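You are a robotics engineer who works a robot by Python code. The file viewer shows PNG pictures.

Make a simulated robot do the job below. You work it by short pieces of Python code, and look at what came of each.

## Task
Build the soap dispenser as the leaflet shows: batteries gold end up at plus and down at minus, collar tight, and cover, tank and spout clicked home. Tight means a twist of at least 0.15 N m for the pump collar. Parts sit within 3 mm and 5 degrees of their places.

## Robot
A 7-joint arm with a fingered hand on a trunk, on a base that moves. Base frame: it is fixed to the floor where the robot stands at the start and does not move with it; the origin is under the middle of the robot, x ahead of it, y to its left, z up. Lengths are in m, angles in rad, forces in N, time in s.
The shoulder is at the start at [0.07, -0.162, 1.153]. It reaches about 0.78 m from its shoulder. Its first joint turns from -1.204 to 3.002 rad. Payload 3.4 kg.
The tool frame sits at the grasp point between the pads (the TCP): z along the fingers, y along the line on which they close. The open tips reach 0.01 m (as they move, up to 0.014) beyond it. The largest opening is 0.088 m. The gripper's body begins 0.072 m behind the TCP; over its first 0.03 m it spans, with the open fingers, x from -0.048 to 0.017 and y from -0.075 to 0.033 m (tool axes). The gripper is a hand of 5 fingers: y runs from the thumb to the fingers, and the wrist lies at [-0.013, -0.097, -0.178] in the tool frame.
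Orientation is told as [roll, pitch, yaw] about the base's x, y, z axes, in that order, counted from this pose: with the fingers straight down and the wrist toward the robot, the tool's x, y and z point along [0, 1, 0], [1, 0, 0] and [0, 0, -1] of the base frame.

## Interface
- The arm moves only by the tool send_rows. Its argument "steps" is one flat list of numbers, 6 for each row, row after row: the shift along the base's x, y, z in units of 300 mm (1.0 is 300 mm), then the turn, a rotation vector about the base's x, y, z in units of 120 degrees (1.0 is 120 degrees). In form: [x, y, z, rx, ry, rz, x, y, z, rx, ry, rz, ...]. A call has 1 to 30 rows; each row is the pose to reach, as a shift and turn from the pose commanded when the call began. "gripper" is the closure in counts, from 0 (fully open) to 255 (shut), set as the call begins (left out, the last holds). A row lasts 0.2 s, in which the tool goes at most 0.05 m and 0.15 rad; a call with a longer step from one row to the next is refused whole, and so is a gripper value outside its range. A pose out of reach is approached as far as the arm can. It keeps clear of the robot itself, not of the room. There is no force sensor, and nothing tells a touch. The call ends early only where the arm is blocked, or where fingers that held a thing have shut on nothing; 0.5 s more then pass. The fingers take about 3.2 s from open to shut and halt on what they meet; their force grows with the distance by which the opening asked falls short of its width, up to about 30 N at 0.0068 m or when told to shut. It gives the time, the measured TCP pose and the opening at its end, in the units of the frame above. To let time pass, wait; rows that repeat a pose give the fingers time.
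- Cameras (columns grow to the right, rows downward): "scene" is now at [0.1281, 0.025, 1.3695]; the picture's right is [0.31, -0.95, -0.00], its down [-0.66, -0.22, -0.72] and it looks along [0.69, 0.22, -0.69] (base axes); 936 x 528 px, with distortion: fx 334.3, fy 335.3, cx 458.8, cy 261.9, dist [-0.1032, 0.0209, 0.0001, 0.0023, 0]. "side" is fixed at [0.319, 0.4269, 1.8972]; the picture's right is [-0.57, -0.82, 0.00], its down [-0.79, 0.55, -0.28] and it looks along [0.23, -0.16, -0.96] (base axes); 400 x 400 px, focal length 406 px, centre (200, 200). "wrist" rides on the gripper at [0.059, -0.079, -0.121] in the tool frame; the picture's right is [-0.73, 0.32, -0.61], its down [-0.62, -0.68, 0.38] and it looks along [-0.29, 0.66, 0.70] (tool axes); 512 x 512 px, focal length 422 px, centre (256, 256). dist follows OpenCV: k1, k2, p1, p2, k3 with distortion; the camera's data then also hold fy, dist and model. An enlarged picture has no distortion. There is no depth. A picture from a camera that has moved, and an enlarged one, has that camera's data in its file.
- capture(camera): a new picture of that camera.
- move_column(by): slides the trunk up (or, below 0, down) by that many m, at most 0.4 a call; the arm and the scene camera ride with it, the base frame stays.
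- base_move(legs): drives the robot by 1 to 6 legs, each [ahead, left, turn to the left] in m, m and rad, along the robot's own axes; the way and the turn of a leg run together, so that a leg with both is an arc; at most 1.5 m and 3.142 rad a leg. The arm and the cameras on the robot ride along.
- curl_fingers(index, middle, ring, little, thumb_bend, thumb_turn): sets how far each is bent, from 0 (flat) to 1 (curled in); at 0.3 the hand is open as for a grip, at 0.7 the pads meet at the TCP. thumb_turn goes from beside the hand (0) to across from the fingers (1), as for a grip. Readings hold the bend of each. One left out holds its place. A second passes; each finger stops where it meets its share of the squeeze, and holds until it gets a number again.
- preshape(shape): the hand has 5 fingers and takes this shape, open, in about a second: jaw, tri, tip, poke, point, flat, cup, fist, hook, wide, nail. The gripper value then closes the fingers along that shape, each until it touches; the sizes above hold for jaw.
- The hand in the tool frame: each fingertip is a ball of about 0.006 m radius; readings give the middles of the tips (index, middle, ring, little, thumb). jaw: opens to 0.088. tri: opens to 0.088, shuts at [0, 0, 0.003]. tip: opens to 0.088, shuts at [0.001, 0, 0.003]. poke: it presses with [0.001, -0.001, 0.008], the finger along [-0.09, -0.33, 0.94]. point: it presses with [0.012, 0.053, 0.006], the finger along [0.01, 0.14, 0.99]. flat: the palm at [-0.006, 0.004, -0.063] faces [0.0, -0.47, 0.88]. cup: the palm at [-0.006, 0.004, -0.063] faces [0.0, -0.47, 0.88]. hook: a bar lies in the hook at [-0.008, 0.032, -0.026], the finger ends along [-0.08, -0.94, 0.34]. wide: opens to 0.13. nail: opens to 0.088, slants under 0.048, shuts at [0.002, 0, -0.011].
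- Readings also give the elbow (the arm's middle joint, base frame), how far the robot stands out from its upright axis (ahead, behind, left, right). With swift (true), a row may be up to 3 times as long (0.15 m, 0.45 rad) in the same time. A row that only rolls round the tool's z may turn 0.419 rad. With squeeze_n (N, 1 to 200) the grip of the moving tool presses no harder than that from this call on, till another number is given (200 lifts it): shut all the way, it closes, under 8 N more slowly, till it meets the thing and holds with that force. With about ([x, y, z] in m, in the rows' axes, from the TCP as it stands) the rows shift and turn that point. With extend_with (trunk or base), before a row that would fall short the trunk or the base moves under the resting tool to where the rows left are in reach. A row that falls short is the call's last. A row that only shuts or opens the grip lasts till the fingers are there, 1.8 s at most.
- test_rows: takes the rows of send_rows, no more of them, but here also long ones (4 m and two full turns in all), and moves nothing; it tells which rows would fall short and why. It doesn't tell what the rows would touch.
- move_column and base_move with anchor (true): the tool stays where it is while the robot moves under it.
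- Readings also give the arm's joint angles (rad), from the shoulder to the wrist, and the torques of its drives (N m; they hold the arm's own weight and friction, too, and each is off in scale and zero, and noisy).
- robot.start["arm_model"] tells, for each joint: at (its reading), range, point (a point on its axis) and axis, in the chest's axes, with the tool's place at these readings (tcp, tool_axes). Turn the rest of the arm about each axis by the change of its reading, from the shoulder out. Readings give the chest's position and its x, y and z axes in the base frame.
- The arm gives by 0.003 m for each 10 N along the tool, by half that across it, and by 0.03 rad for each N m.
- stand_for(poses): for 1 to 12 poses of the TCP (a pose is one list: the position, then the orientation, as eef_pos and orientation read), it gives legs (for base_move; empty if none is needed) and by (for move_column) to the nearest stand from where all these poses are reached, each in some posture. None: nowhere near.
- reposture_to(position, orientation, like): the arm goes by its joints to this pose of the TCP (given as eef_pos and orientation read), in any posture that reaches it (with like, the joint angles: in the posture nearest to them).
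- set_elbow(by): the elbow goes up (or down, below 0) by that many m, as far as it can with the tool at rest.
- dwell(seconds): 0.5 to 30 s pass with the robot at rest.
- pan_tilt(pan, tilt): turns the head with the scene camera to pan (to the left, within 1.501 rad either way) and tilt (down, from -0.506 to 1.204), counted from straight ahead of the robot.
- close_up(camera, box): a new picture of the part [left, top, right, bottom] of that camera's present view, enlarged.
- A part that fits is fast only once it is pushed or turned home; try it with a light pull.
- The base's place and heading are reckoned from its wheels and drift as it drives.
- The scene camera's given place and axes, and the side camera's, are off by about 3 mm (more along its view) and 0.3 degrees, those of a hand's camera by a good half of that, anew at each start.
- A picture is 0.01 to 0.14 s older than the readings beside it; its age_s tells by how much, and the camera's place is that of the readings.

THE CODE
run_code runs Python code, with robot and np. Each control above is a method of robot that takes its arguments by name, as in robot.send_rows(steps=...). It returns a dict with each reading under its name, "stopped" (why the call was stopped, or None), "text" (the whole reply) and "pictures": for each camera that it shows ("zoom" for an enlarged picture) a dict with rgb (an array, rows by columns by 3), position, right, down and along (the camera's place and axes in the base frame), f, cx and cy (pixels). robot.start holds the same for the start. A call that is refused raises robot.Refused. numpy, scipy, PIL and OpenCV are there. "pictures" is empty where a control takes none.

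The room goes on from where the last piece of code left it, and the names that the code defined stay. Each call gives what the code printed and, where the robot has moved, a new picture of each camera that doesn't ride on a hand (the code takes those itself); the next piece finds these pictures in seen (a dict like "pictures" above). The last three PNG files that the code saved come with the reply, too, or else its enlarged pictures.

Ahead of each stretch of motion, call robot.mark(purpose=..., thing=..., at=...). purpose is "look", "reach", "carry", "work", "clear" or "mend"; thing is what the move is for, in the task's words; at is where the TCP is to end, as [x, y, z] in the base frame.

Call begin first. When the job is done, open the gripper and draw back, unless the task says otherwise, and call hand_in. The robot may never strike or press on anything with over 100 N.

Request:
begin()

```text
The code runs in /workdir/runs/start0.
time: 0.0
eef_pos: [0.2964, 0.1545, 1.2796]
orientation: [0.002, -0.001, 0.002]
gripper_width: 0.0878
shape: jaw
bend: [0.3, 0.3, 0.3, 0.3, 0.3, 0.97]
fingertips: [[0.0056, 0.0491, 0.002], [-0.0099, 0.0496, 0.0029], [-0.0234, 0.05, 0.0002], [-0.0364, 0.0477, -0.0159], [0.0002, -0.0491, 0.0012]]
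joint angles: [2.897, -0.061, -1.749, 1.545, 2.265, -1.41, 1.484]
joint torques: [4.14, 5.49, 0.86, -3.68, -0.55, 0.11, 0.0]
elbow: [0.1477, -0.1148, 1.448]
trunk travel left (down, up): [-0.639, 0.301]
robot x, y, heading: [-0.0018, 0.0012, -0.0]
stands out: [0.36, 0.261, 0.261, 0.261]
chest position: [-0.0002, -0.0005, 1.1528]
chest axes: [[1.0, 0.0, 0.0], [0.0, 1.0, 0.0004], [0.0, -0.0004, 1.0]]
head pan, tilt: [0.316, 0.766]
at 0 s; pictures: scene, side
```

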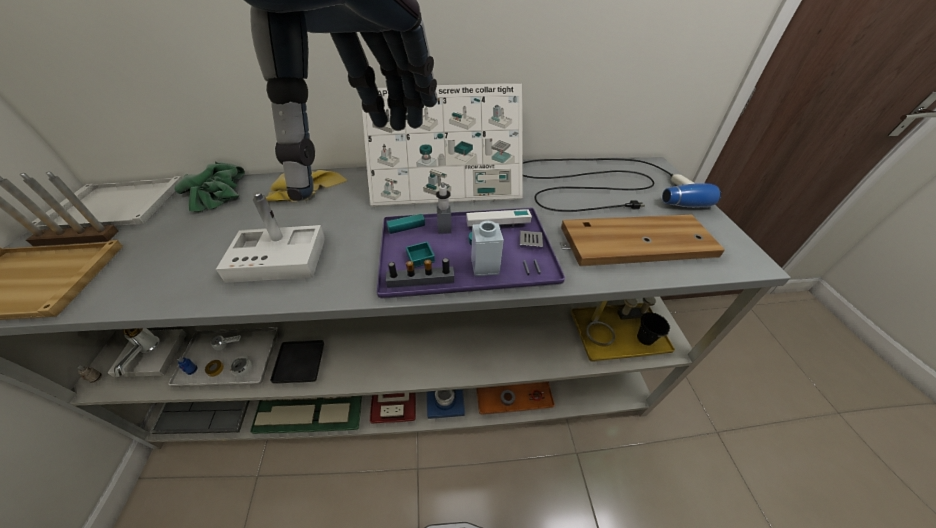

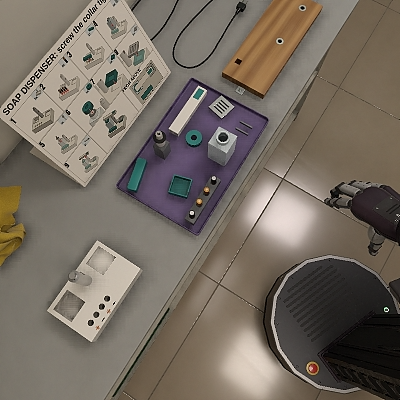

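```python
from PIL import Image
import json
print({k:(v if k!='pictures' else list(v.keys())) for k,v in robot.start.items() if k!='text'})
def cu(cam,box,name=None):
    r=robot.close_up(camera=cam,box=box)
    p=r['pictures']['zoom']
    if name: Image.fromarray(p['rgb']).save(name)
    return p
p1=cu('scene',[360,75,530,210],'a.png')
p2=cu('side',[0,0,180,190],'b.png')
p3=cu('scene',[370,175,570,305],'c.png')
print(p1['rgb'].shape,{k:v for k,v in p1.items() if k!='rgb'})
print(p2['rgb'].shape,{k:v for k,v in p2.items() if k!='rgb'})
```

```text
{'stopped': None, 'time': 0.0, 'eef_pos': [0.2964, 0.1545, 1.2796], 'orientation': [0.002, -0.001, 0.002], 'gripper_width': 0.0878, 'shape': 'jaw', 'bend': [0.3, 0.3, 0.3, 0.3, 0.3, 0.97], 'fingertips': [[0.0056, 0.0491, 0.002], [-0.0099, 0.0496, 0.0029], [-0.0234, 0.05, 0.0002], [-0.0364, 0.0477, -0.0159], [0.0002, -0.0491, 0.0012]], 'joint angles': [2.897, -0.061, -1.749, 1.545, 2.265, -1.41, 1.484], 'joint torques': [4.14, 5.49, 0.86, -3.68, -0.55, 0.11, 0.0], 'elbow': [0.1477, -0.1148, 1.448], 'trunk travel left (down, up)': [-0.639, 0.301], 'robot x, y, heading': [-0.0018, 0.0012, -0.0], 'stands out': [0.36, 0.261, 0.261, 0.261], 'chest position': [-0.0002, -0.0005, 1.1528], 'chest axes': [[1.0, 0.0, 0.0], [0.0, 1.0, 0.0004], [0.0, -0.0004, 1.0]], 'head pan, tilt': [0.316, 0.766], 'pictures': ['scene', 'wrist', 'side'], 'arm_model': {'at': [2.89707, -0.06091, -1.74882, 1.54392, 2.26579, -1.40988, 1.48388], 'range': [[-1.15192, 2.96706], [-0.40143, 2.56563], [-2.56563, 2.56563], [0.03491, 2.51327], [-2.86234, 2.86234], [-1.41372, 1.41372], [-3.00197, 3.00197]], 'point': [[0.07, -0.0947, 0.0], [0.07, -0.1612, 0.0001], [0.0924, -0.1556, 0.0898], [0.1492, -0.1143, 0.2964], [0.1696, -0.0312, 0.3178], [0.1987, 0.1435, 0.3044],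 [0.2318, 0.1435, 0.2605]], 'axis': [[0.0, -1.0, 0.0004], [0.9703, -0.0001, -0.2421], [0.2417, 0.0612, 0.9684], [-0.9575, 0.1768, 0.2278], [0.1638, 0.9836, -0.0752], [0.7954, -0.0866, 0.5998], [0.6022, 0.0015, -0.7983]], 'slides': [False, False, False, False, False, False, False], 'tcp': [0.2956, 0.1564, 0.1267], 'tool_axes': [[-0.0011, 1.0, 0.0011], [1.0, 0.0011, 0.0005], [0.0005, 0.0011, -1.0]]}}
(526, 936, 3) {'position': array([0.1281, 0.025 , 1.3695]), 'right': array([ 3.107e-01, -9.505e-01, -4.000e-04]), 'down': array([-0.6589, -0.2151, -0.7209]), 'along': array([ 0.6851,  0.2242, -0.6931]), 'f': 1231.1, 'cx': 523.2, 'cy': 716.6, 'age_s': 0.035}
(400, 400, 3) {'position': array([0.319 , 0.4269, 1.8972]), 'right': array([-0.5742, -0.8187,  0.    ]), 'down': array([-0.7865,  0.5516, -0.2777]), 'along': array([ 0.2273, -0.1594, -0.9607]), 'f': 855.6, 'cx': 421.1, 'cy': 421.1, 'age_s': 0.045}
at 0 s; pictures: a.png, b.png, c.png
```

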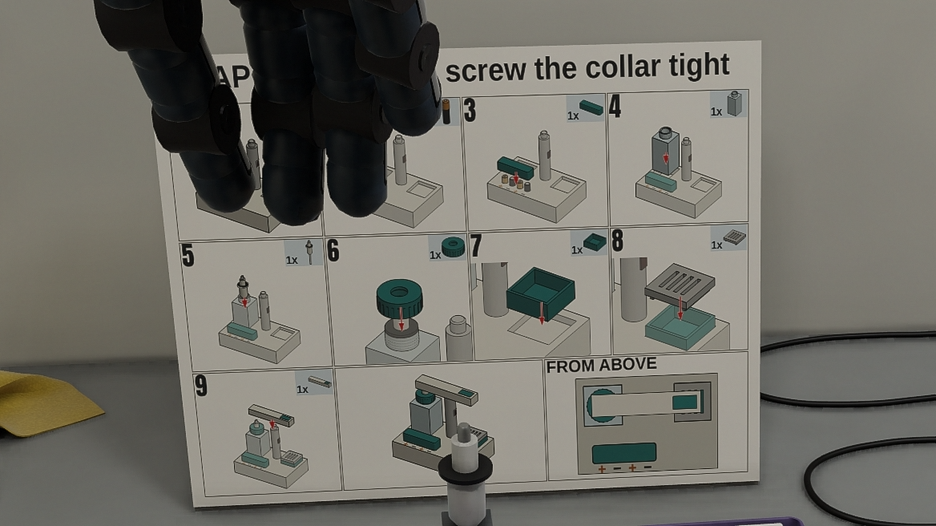

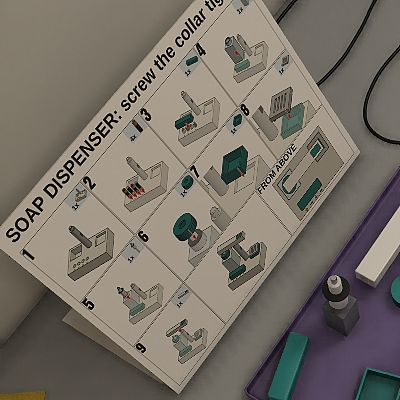

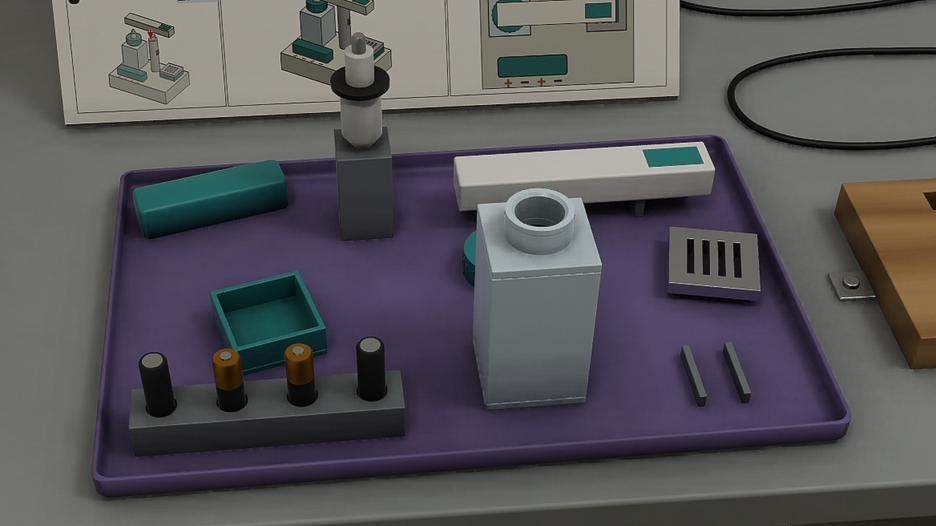

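```python
pb=cu('scene',[190,185,350,290],'a.png')
p2=cu('side',[20,60,100,140]); Image.fromarray(p2['rgb']).resize((900,900),Image.LANCZOS).save('b.png')
pbs=cu('side',[40,235,150,345]); Image.fromarray(pbs['rgb']).resize((1000,1000),Image.LANCZOS).save('c.png')
```

```text
at 0 s; pictures: a.png, b.png, c.png
```

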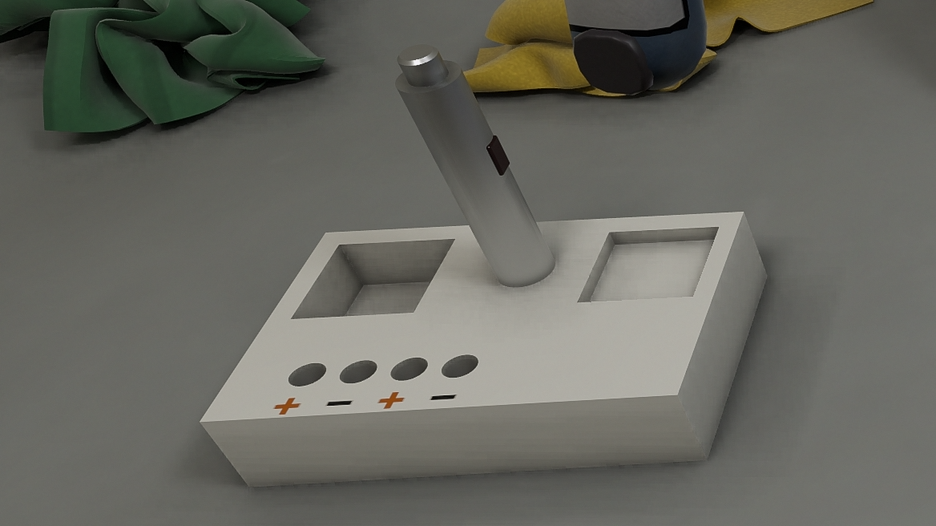

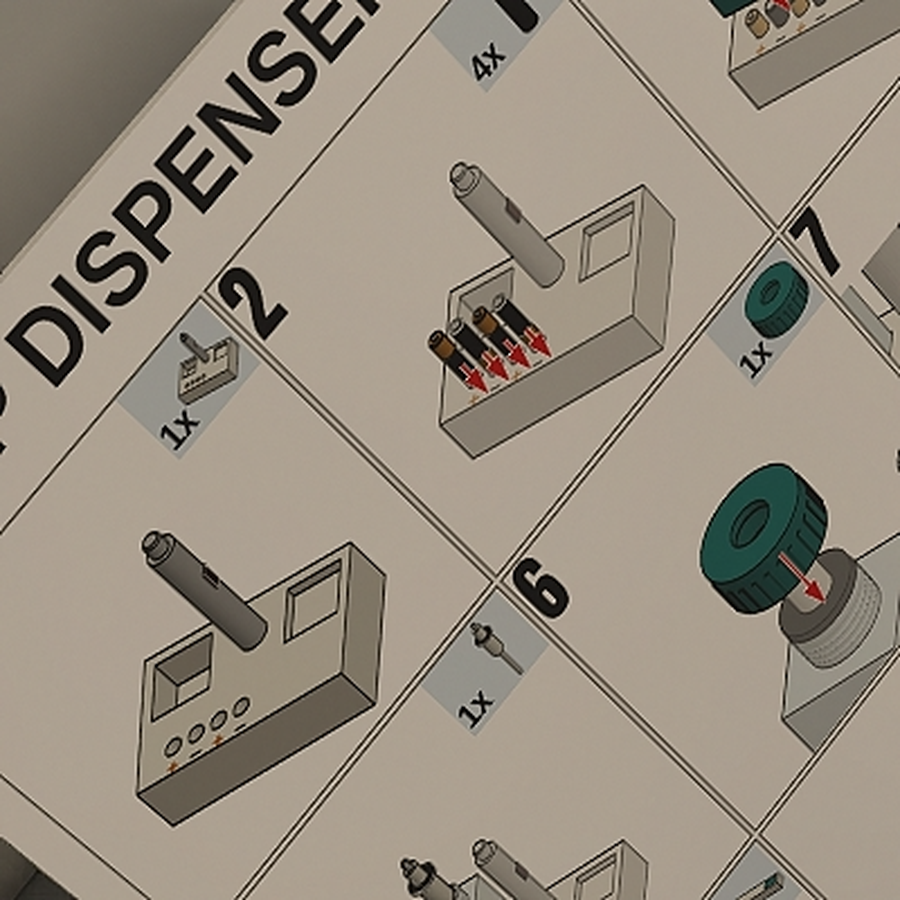

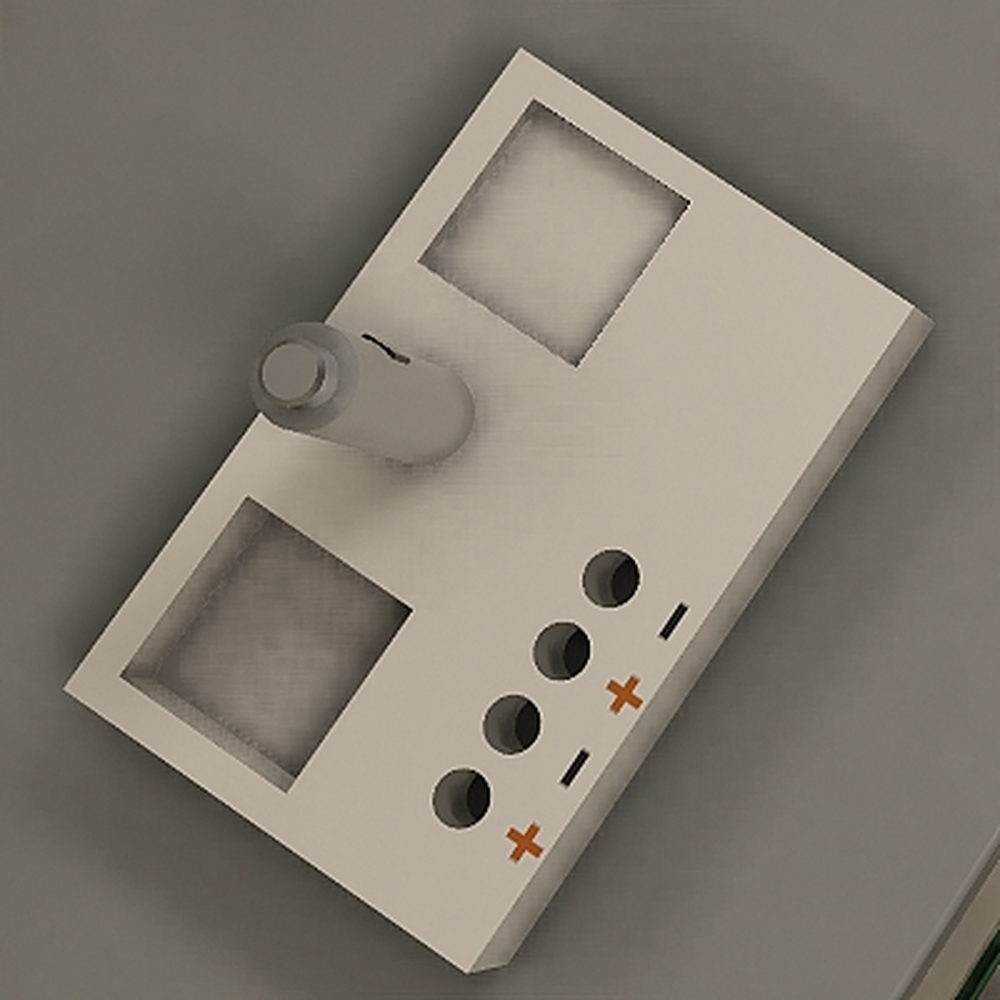

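```python
p=cu('scene',[440,125,525,200],'a.png')
p=cu('scene',[365,125,460,205],'b.png')
pts_=cu('side',[110,75,275,240]); Image.fromarray(pts_['rgb']).resize((1200,1200),Image.LANCZOS).save('c.png')
```

```text
at 0 s; pictures: a.png, b.png, c.png
```

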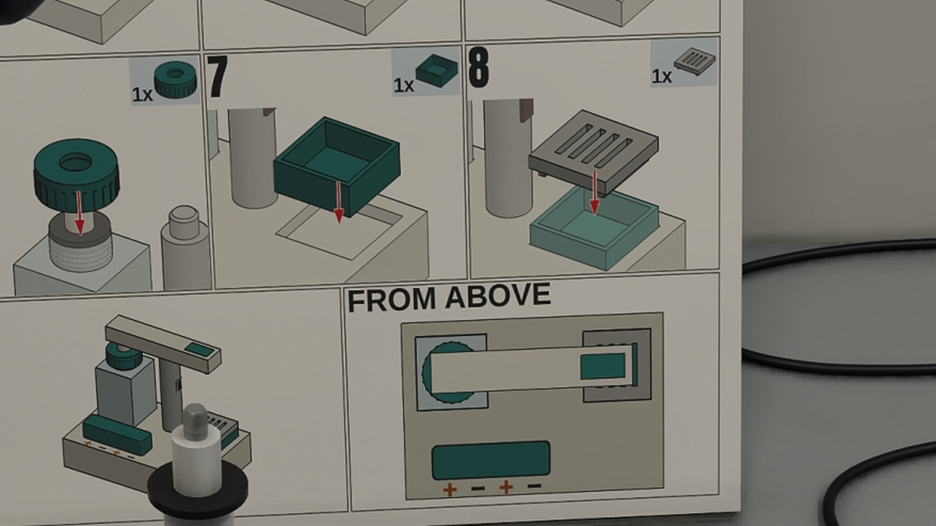

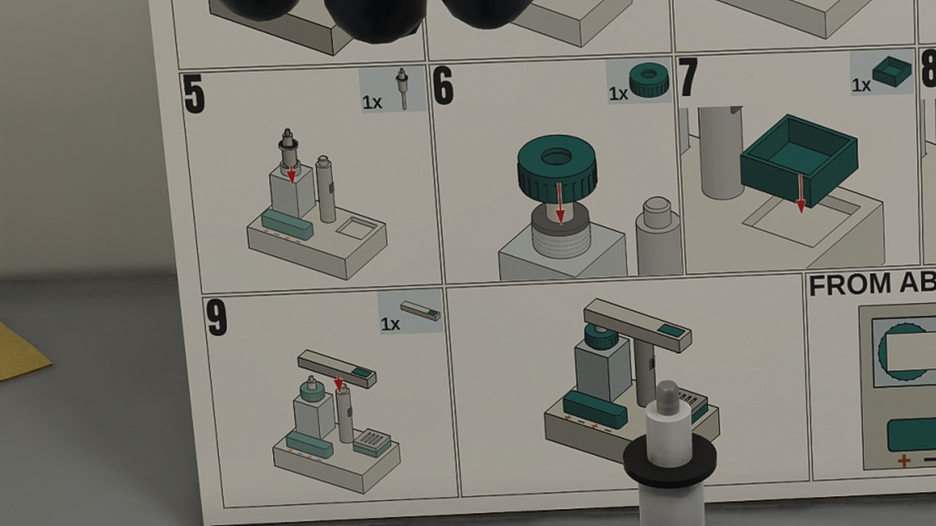

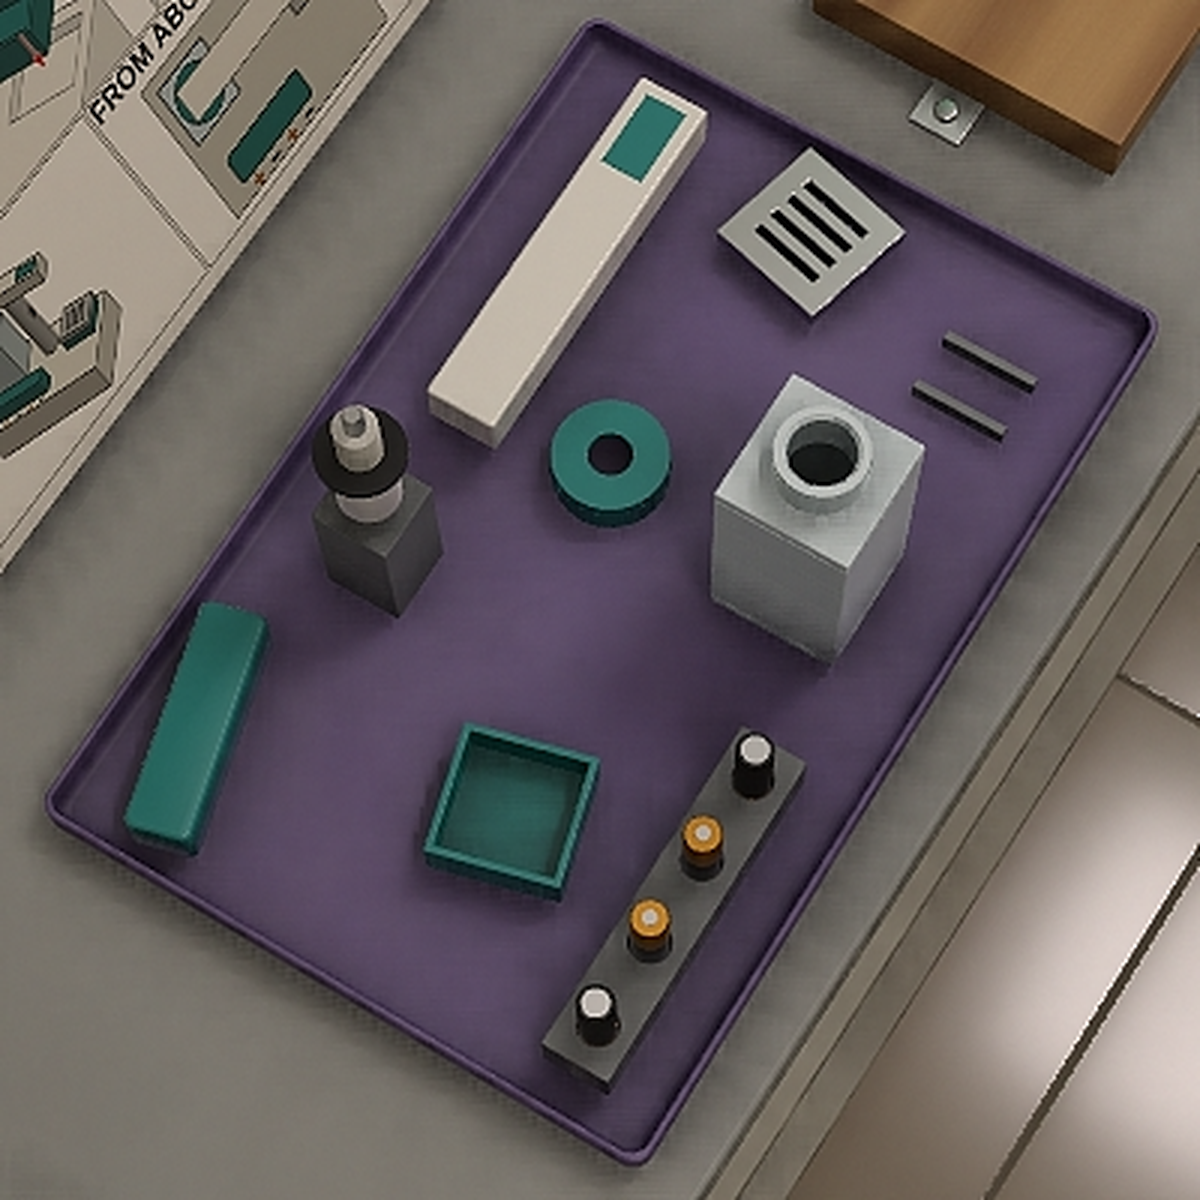

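```python
import cv2
from scipy.spatial.transform import Rotation as Rot
from scipy.optimize import least_squares
np.set_printoptions(precision=4,suppress=True,linewidth=160)
def ray(p,u,v,s=1.0):
    u=u/s;v=v/s
    d=np.array(p['along'])+np.array(p['right'])*(u-p['cx'])/p['f']+np.array(p['down'])*(v-p['cy'])/p.get('fy',p['f'])
    return np.array(p['position']),d/np.linalg.norm(d)
def tri(*rays):
    A=np.zeros((3,3));b=np.zeros(3)
    for o,d in rays:
        M=np.eye(3)-np.outer(d,d);A+=M;b+=M@o
    X=np.linalg.solve(A,b)
    e=[np.linalg.norm(np.cross(X-o,d)) for o,d in rays]
    return X,sum(e)
def onz(r,z):
    o,d=r;return o+d*(z-o[2])/d[2]
def proj(p,X,s=1.0):
    X=np.atleast_2d(X)-np.array(p['position'])
    z=X@np.array(p['along'])
    x=X@np.array(p['right'])/z;y=X@np.array(p['down'])/z
    if p.get('dist') is not None:
        k1,k2,p1_,p2_,k3=p['dist'];r2=x*x+y*y;c=1+k1*r2+k2*r2*r2+k3*r2**3
        x,y=x*c+2*p1_*x*y+p2_*(r2+2*x*x),y*c+p1_*(r2+2*y*y)+2*p2_*x*y
    return np.stack([p['cx']+p['f']*x,p['cy']+p.get('fy',p['f'])*y],1)*s
pairs={'FL':((201,422),(468,973)),'FR':((678,395),(914,305)),'BR':((744,211),(520,47)),'BL':((325,233),(63,689)),
'tFL':((291,319),(287,793)),'tFR':((414,312),(413,609)),'tBR':((455,239),(247,496)),'tBL':((339,245),(120,676)),
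'dFL':((578,302),(577,367)),'dFR':((694,296),(690,202)),'dBR':((719,227),(533,99)),'dBL':((610,233),(417,262)),
'h1':((307,374.5),(461.5,798)),'h2':((358.5,371.5),(512,724)),'h3':((409,369),(562,651)),'h4':((460,366),(611,578)),
'plus1':((287,406),(524,843)),'plus2':((391,400),(624,694)),'pin':((419,55),(290,372)),'botFR':((707,460),(935,322)),'botFL':((248,486),(506,964))}
for k,(a,b) in pairs.items():
    print(k,*tri(ray(pb,*a),ray(pbs,*b,2.5)))
print({k:v for k,v in robot.start['pictures']['scene'].items() if k!='rgb'})
Image.fromarray(robot.start['pictures']['wrist']['rgb']).save('a.png')
```

```text
FL [0.4187 0.667  0.8911] 0.001987793907085838
FR [0.4966 0.4807 0.8915] 0.0016124265353381442
BR [0.6179 0.5313 0.8927] 0.001737308784578699
BL [0.5399 0.7179 0.8919] 0.0030232538839433604
tFL [0.4837 0.6828 0.8918] 0.0023550481941160837
tFR [0.5052 0.6321 0.892 ] 0.002038025387345539
tBR [0.5556 0.6535 0.892 ] 0.0023996337276877213
tBL [0.5343 0.704  0.8919] 0.002714701037033273
dFL [0.5344 0.5637 0.8924] 0.0018563808959609338
dFR [0.5552 0.5154 0.8918] 0.0011993325323573644
dBR [0.6036 0.5359 0.8921] 0.0018103366982186984
dBL [0.5835 0.5848 0.8915] 0.0020237771640360196
h1 [0.4565 0.6462 0.8916] 0.0024550083331093793
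h2 [0.465  0.6258 0.8917] 0.0021601992183514157
h3 [0.4734 0.6055 0.8917] 0.002183297442124449
h4 [0.482  0.5852 0.8918] 0.0020776801619038906
plus1 [0.4377 0.6386 0.8918] 0.0021278627330284646
plus2 [0.4546 0.5978 0.8921] 0.0021451199599861717
pin [0.5472 0.6039 1.0105] 0.001527554558209114
botFR [0.4965 0.4806 0.8499] 0.001753467670776608
botFL [0.4186 0.6673 0.8503] 0.002578914951220316
{'position': array([0.1281, 0.025 , 1.3695]), 'right': array([ 0.3107, -0.9505, -0.0004]), 'down': array([-0.6589, -0.2151, -0.7209]), 'along': array([ 0.6851,  0.2242, -0.6931]), 'f': 334.3, 'cx': 458.8, 'cy': 261.9, 'fy': 335.3, 'dist': array([-0.1032,  0.0209,  0.0001,  0.0023,  0.    ]), 'model': 'radial', 'age_s': 0.035}
at 0 s; pictures: a.png
```

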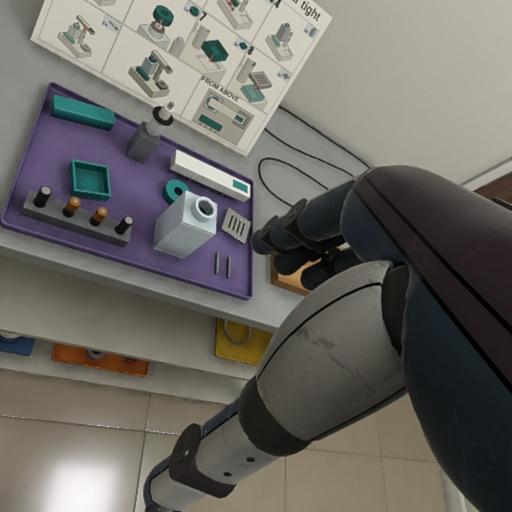

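```python
def show(p,name,s=1.0):
    im=Image.fromarray(p['rgb'])
    if s!=1: im=im.resize((int(round(im.width*s)),int(round(im.height*s))),Image.LANCZOS)
    im.save(name)
Z={}
Z['bat_sc']=cu('scene',[378,236,468,292]); show(Z['bat_sc'],'a.png')
Z['bat_si']=cu('side',[163,168,230,235]); show(Z['bat_si'],'b.png',2.5)
Z['bat_wr']=cu('wrist',[15,140,145,270]); show(Z['bat_wr'],'c.png',2)
for k in Z: print(k,Z[k]['rgb'].shape,Z[k]['f'])
```

```text
bat_sc (526, 936, 3) 3122.9
bat_si (400, 400, 3) 2426.4
bat_wr (512, 512, 3) 1661.0
at 0 s; pictures: a.png, b.png, c.png
```

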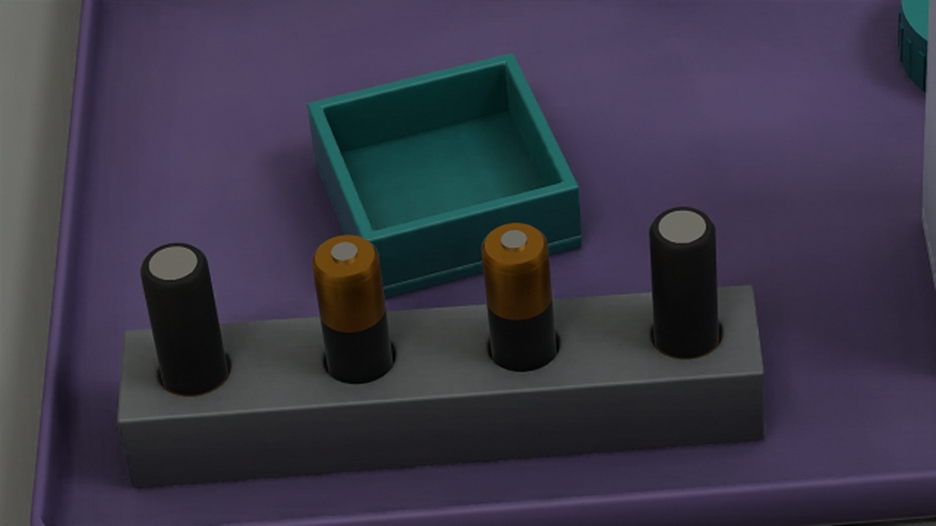

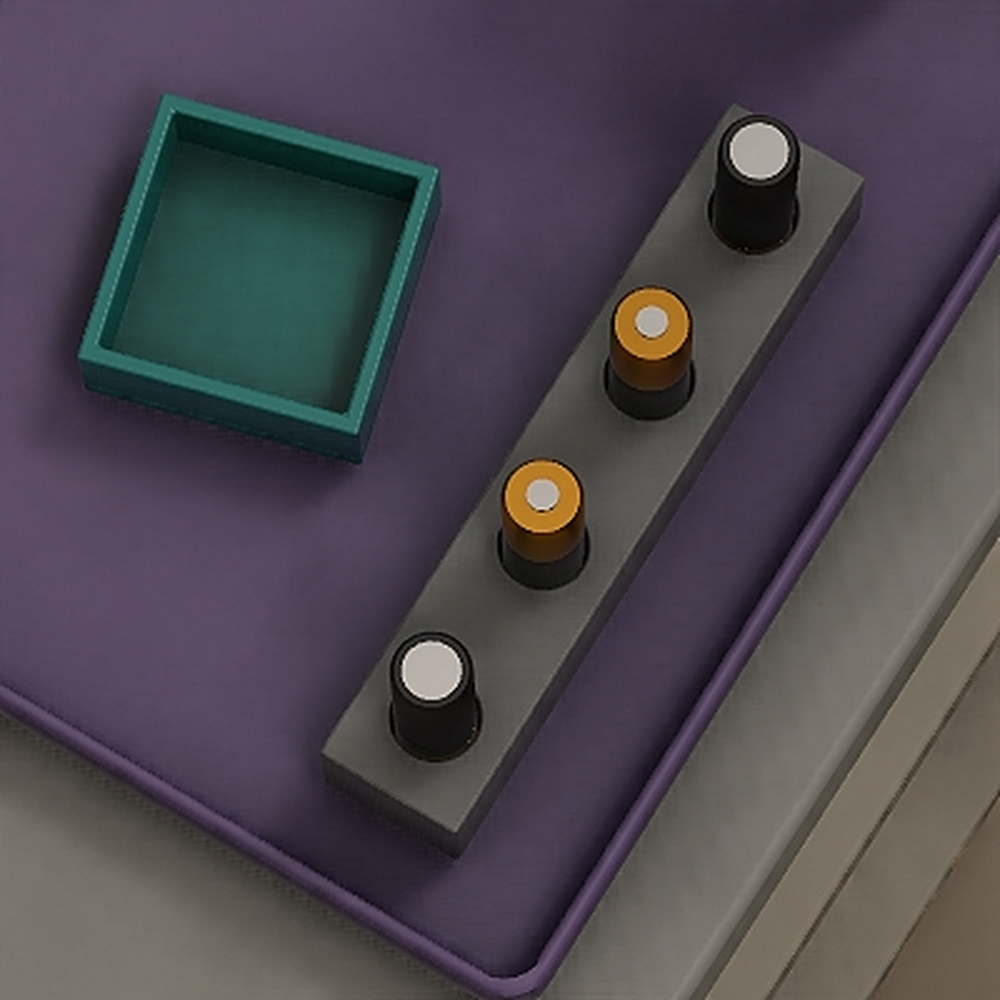

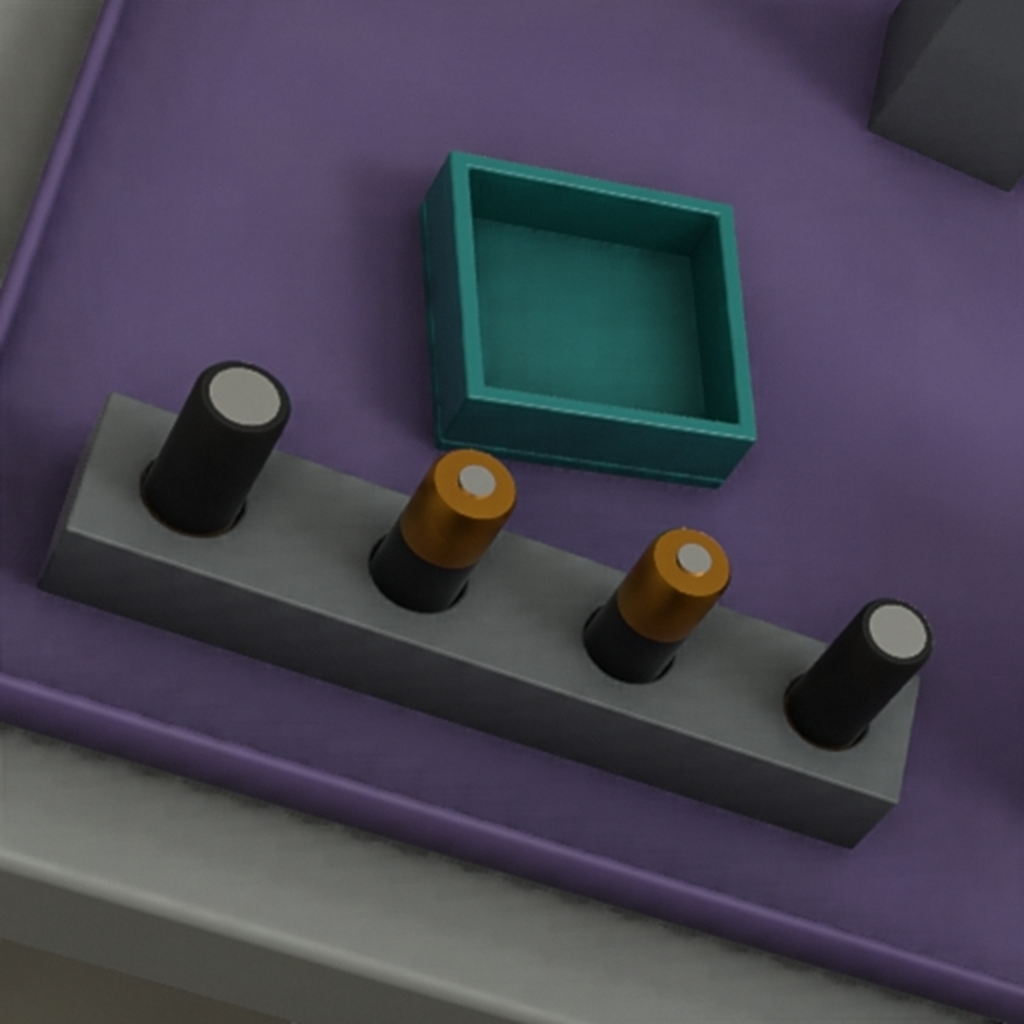

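```python
Z['cov_sc']=cu('scene',[375,180,475,238]); show(Z['cov_sc'],'a.png')
Z['cov_si']=cu('side',[115,127,185,197]); show(Z['cov_si'],'b.png',2.5)
Z['cov_wr']=cu('wrist',[45,65,180,200]); show(Z['cov_wr'],'c.png',2)
```

```text
at 0 s; pictures: a.png, b.png, c.png
```

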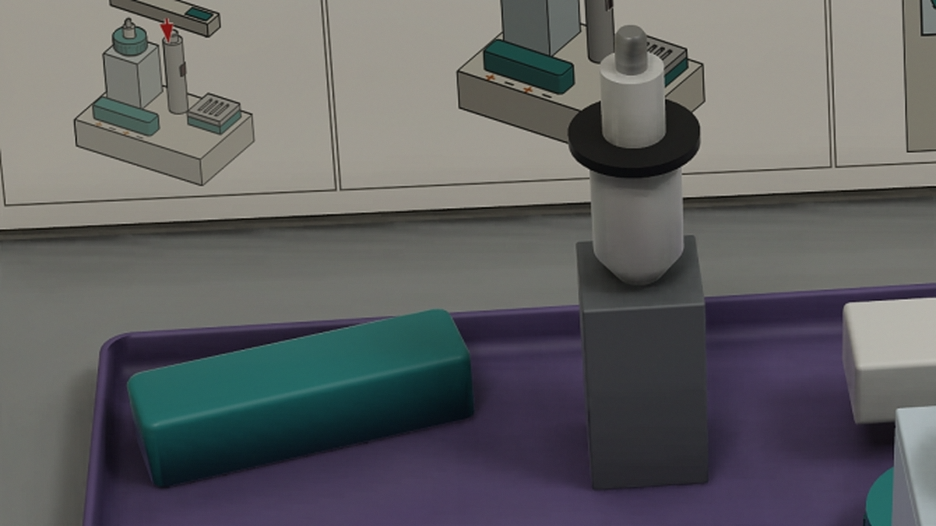

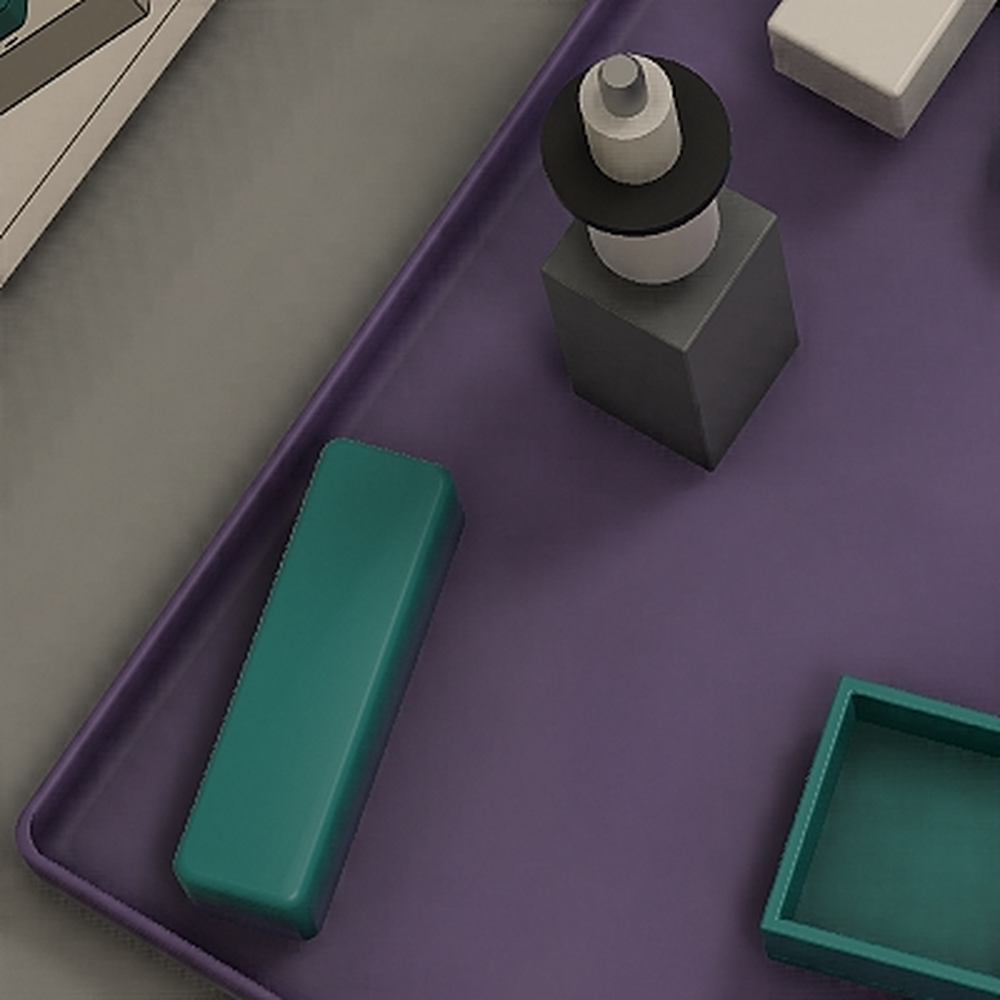

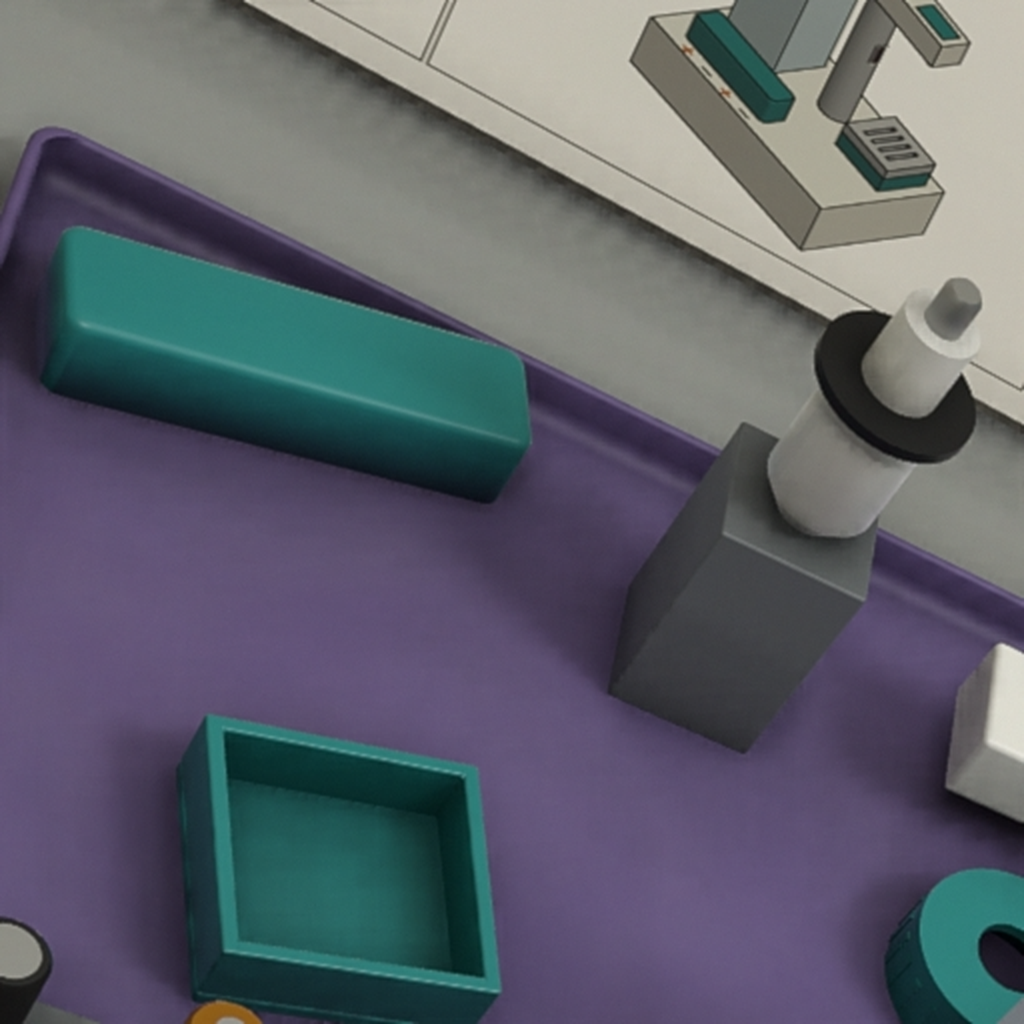

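```python
Z['tank_sc']=cu('scene',[440,200,575,280]); show(Z['tank_sc'],'a.png')
Z['tank_si']=cu('side',[160,82,248,170]); show(Z['tank_si'],'b.png',2.5)
Z['tank_wr']=cu('wrist',[143,143,263,263]); show(Z['tank_wr'],'c.png',2)
```

```text
at 0 s; pictures: a.png, b.png, c.png
```

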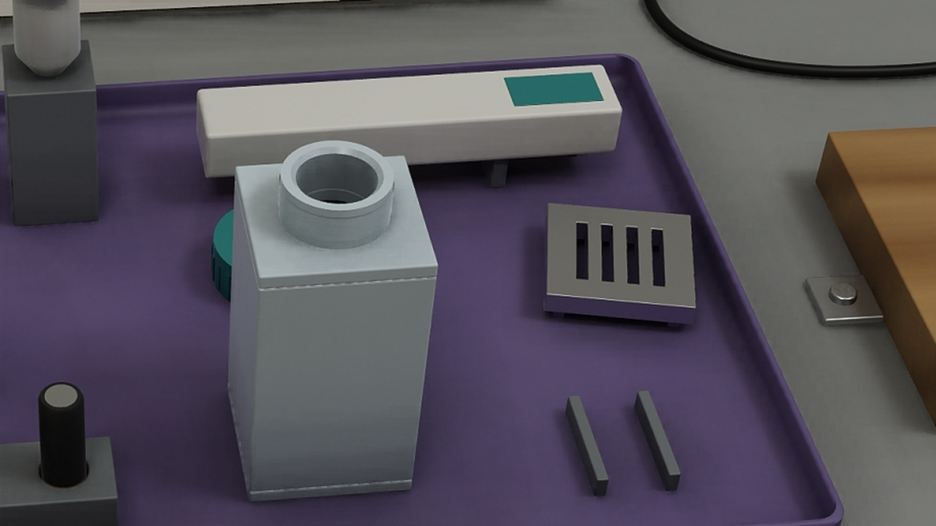

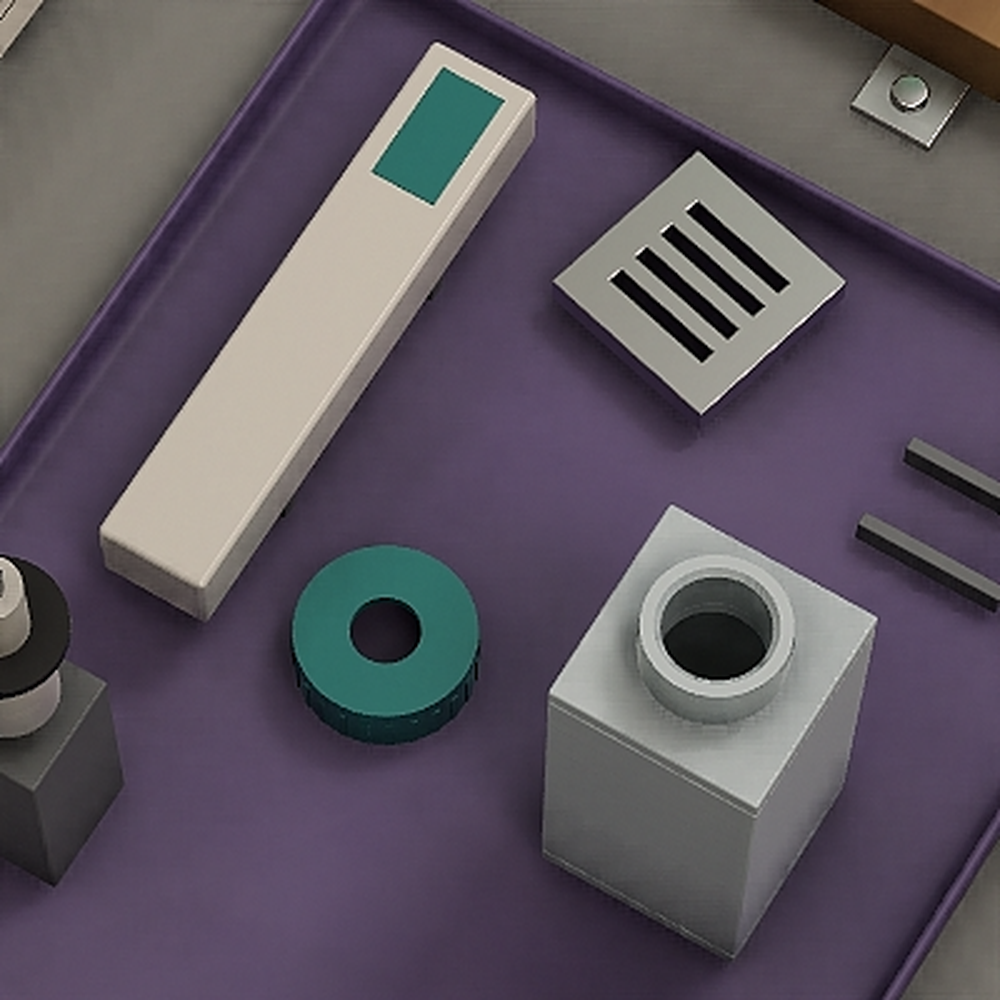

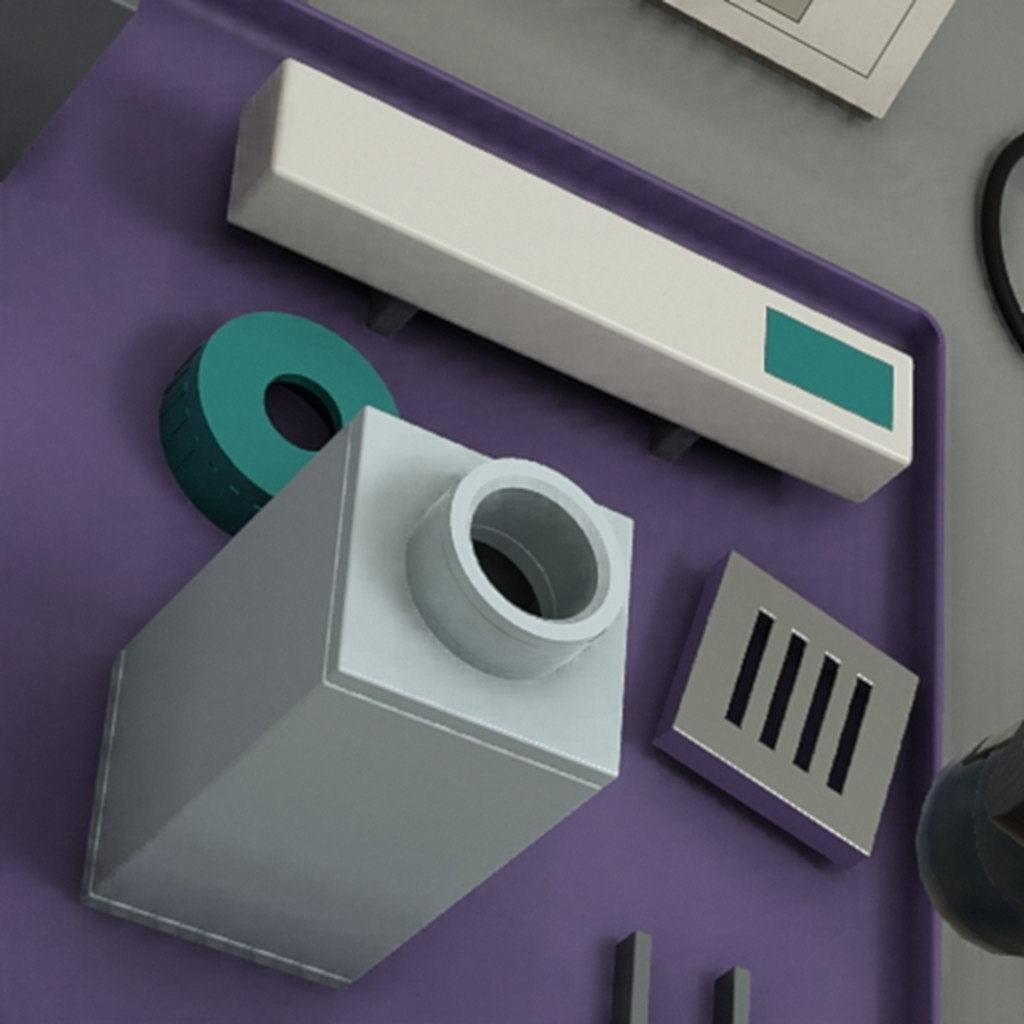

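```python
OBS=[] # (name, camkind, pic, u, v)
def add(kind,p,s,d):
    for k,(u,v) in d.items(): OBS.append((k,kind,{a:b for a,b in p.items() if a!='rgb'},u/s,v/s))
add('scene',pb,1,{k:a for k,(a,b) in pairs.items()})
add('side',pbs,2.5,{k:b for k,(a,b) in pairs.items()})
add('scene',Z['bat_sc'],1,dict(b1=(173,263),b2=(344,251),b3=(513.5,239),b4=(682,226.5),rFL=(118,421),rFR=(762,373),rBR=(752,286),rBL=(126,331),trBL=(307,103),trBR=(513,54),trFR=(579,187),triBL=(324,109),triBR=(506,65),triFR=(561,182)))
add('side',Z['bat_si'],2.5,dict(b1=(431,670),b2=(542.5,494),b3=(652,321),b4=(759,151),rFL=(457,833),rFR=(865,179),rBR=(734,103),rBL=(322,752),trBL=(78,357),trBR=(164,93),trFR=(440,168),trFL=(359,434),triBL=(100,346),triBR=(176,111),triFR=(419,178),triFL=(347,415)))
add('wrist',Z['bat_wr'],2,dict(b1=(244,396),b2=(477,481),b3=(694,559),b4=(897,631),rFL=(67,528),rFR=(898,801),rBL=(112,393),trBL=(452,152),trBR=(733,205),trFR=(756,439),trFL=(467,397),triBL=(468,168),triBR=(720,216),triFR=(739,423),triFL=(484,386)))
add('scene',Z['cov_sc'],1,dict(ptop=(630.5,32),sFL=(584,310),sFR=(705,303),sBL=(577,243),sBR=(695,236),sbFL=(593,490),sbFR=(708,482)))
add('side',Z['cov_si'],2.5,dict(ptop=(619,72),sFL=(685,350),sFR=(777,215),sBL=(541,268),sbFL=(711,472),sbFR=(799,343)))
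add('wrist',Z['cov_wr'],2,dict(ptop=(963,292),sFL=(723,531),sFR=(865,599),sBL=(744,422),sbFL=(609,692),sbFR=(745,753)))
add('scene',Z['tank_sc'],1,dict(kFL=(258,277),kFR=(438,265),kBR=(405,156),kBL=(235,166),kbFL=(249,501),kbFR=(411,489),neck=(336,175),gBL=(548,203),gBR=(691,215),gFR=(696,307),gFL=(547,294),wBL=(504,77),wBR=(592,72),wFR=(604,101),wFL=(514,106.5)))
add('side',Z['tank_si'],2.5,dict(kFL=(755,809),kFR=(878,619),kBR=(671,505),kBL=(549,692),kbFL=(733,960),neck=(717,625),gBL=(553,283),gBR=(697,151),gFR=(846,283),gFL=(702,414),wBL=(371,171),wBR=(443,67),wFR=(504,100),wFL=(433,206)))
add('wrist',Z['tank_wr'],2,dict(kFL=(337,668),kFR=(618,775),kBR=(634,520),kBL=(366,405),kbFL=(82,903),kbFR=(340,989),neck=(536,550),gBL=(733,551),gBR=(918,679),gFR=(870,855),gFL=(672,728),wBL=(767,306),wBR=(893,365),wFR=(893,431),wFL=(765,371)))
def corr(p,e):
    # e: 3 translation (cam axes), 3 rotation (cam axes)
    C=np.stack([p['right'],p['down'],p['along']],1)
    U,_,Vt=np.linalg.svd(C);C=U@Vt
    C2=C@Rot.from_rotvec(e[3:]).as_matrix()
    q=dict(p);q['position']=np.array(p['position'])+C@e[:3];q['right'],q['down'],q['along']=C2.T
    return q
KINDS=['scene','side','wrist']
def BA():
    names=sorted({o[0] for o in OBS if sum(1 for q in OBS if q[0]==o[0])>1})
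    X0=np.array([tri(*[ray(o[2],o[3],o[4]) for o in OBS if o[0]==n])[0] for n in names])
    sig=np.array([[.002,.002,.004,.003,.003,.003]]*2+[[.001,.001,.002,.002,.002,.002]])
    def f(x):
        E=x[:18].reshape(3,6);X=x[18:].reshape(-1,3);r=[(E/sig).ravel()]
        for n,k,p,u,v in OBS:
            if n not in names: continue
            q=corr(p,E[KINDS.index(k)])
            r.append((proj(q,X[names.index(n)])[0]-[u,v])/0.8)
        return np.concatenate(r)
    s=least_squares(f,np.concatenate([np.zeros(18),X0.ravel()]),x_scale=0.001)
    print('rms',np.sqrt(np.mean(s.fun[18:]**2))*0.8)
    return dict(zip(KINDS,s.x[:18].reshape(3,6))),dict(zip(names,s.x[18:].reshape(-1,3)))
E,P=BA()
print(E)
for k,v in P.items(): print(k,v)
```

```text
rms 0.29003016810756815
{'scene': array([-0.0034,  0.0018, -0.0007, -0.0004,  0.0012,  0.0023]), 'side': array([-0.0004,  0.0014, -0.0024, -0.0023, -0.0007, -0.0014]), 'wrist': array([ 0.0011, -0.    ,  0.0027,  0.0006,  0.0005, -0.0009])}
BL [0.5382 0.7219 0.8903]
BR [0.6165 0.5347 0.8907]
FL [0.4167 0.6706 0.8899]
FR [0.4946 0.4838 0.8899]
b1 [0.5349 0.3019 0.9069]
b2 [0.5493 0.2688 0.9069]
b3 [0.5638 0.2359 0.907 ]
b4 [0.5784 0.2029 0.9071]
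botFL [0.4164 0.671  0.849 ]
botFR [0.4945 0.4838 0.8483]
dBL [0.582  0.5883 0.8897]
dBR [0.6022 0.5393 0.8901]
dFL [0.5327 0.5671 0.8907]
dFR [0.5536 0.5186 0.89  ]
gBL [0.7709 0.0816 0.8661]
gBR [0.7806 0.0305 0.8654]
gFL [0.7205 0.0727 0.8655]
gFR [0.7293 0.0219 0.8659]
h1 [0.4545 0.6498 0.8903]
h2 [0.4631 0.6293 0.8903]
h3 [0.4714 0.609  0.8903]
h4 [0.48   0.5886 0.8903]
kBL [0.6517 0.1695 0.9497]
kBR [0.6738 0.1201 0.9492]
kFL [0.6029 0.1481 0.9493]
kFR [0.6246 0.0987 0.9494]
kbFL [0.6028 0.1476 0.8535]
kbFR [0.6255 0.0988 0.852 ]
neck [0.6382 0.1343 0.9645]
pin [0.5458 0.6073 1.009 ]
plus1 [0.4357 0.6421 0.8905]
plus2 [0.4526 0.6012 0.8907]
ptop [0.7339 0.2629 0.9838]
rBL [0.5408 0.3215 0.8743]
rBR [0.597  0.1938 0.8744]
rFL [0.5156 0.3105 0.8746]
rFR [0.572  0.183  0.8745]
sBL [0.7417 0.2833 0.9122]
sFL [0.713  0.2707 0.9128]
sFR [0.7258 0.2419 0.9126]
sbFL [0.7131 0.2708 0.8529]
sbFR [0.7256 0.242  0.8531]
tBL [0.5327 0.7078 0.8904]
tBR [0.554  0.6572 0.8903]
tFL [0.4819 0.6865 0.8904]
tFR [0.5034 0.6357 0.8904]
trBL [0.625  0.3161 0.8727]
trBR [0.6577 0.276  0.8722]
trFL [0.5848 0.2837 0.8727]
trFR [0.6178 0.2436 0.8722]
triBL [0.625  0.3119 0.8719]
triBR [0.6537 0.2763 0.872 ]
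triFL [0.5891 0.2833 0.8723]
triFR [0.618  0.248  0.8725]
wBL [0.8111 0.1087 0.8893]
wBR [0.8249 0.0778 0.8892]
wFL [0.7948 0.1016 0.8889]
wFR [0.809  0.0704 0.8885]
at 0 s; pictures: none, as the robot has not moved
```

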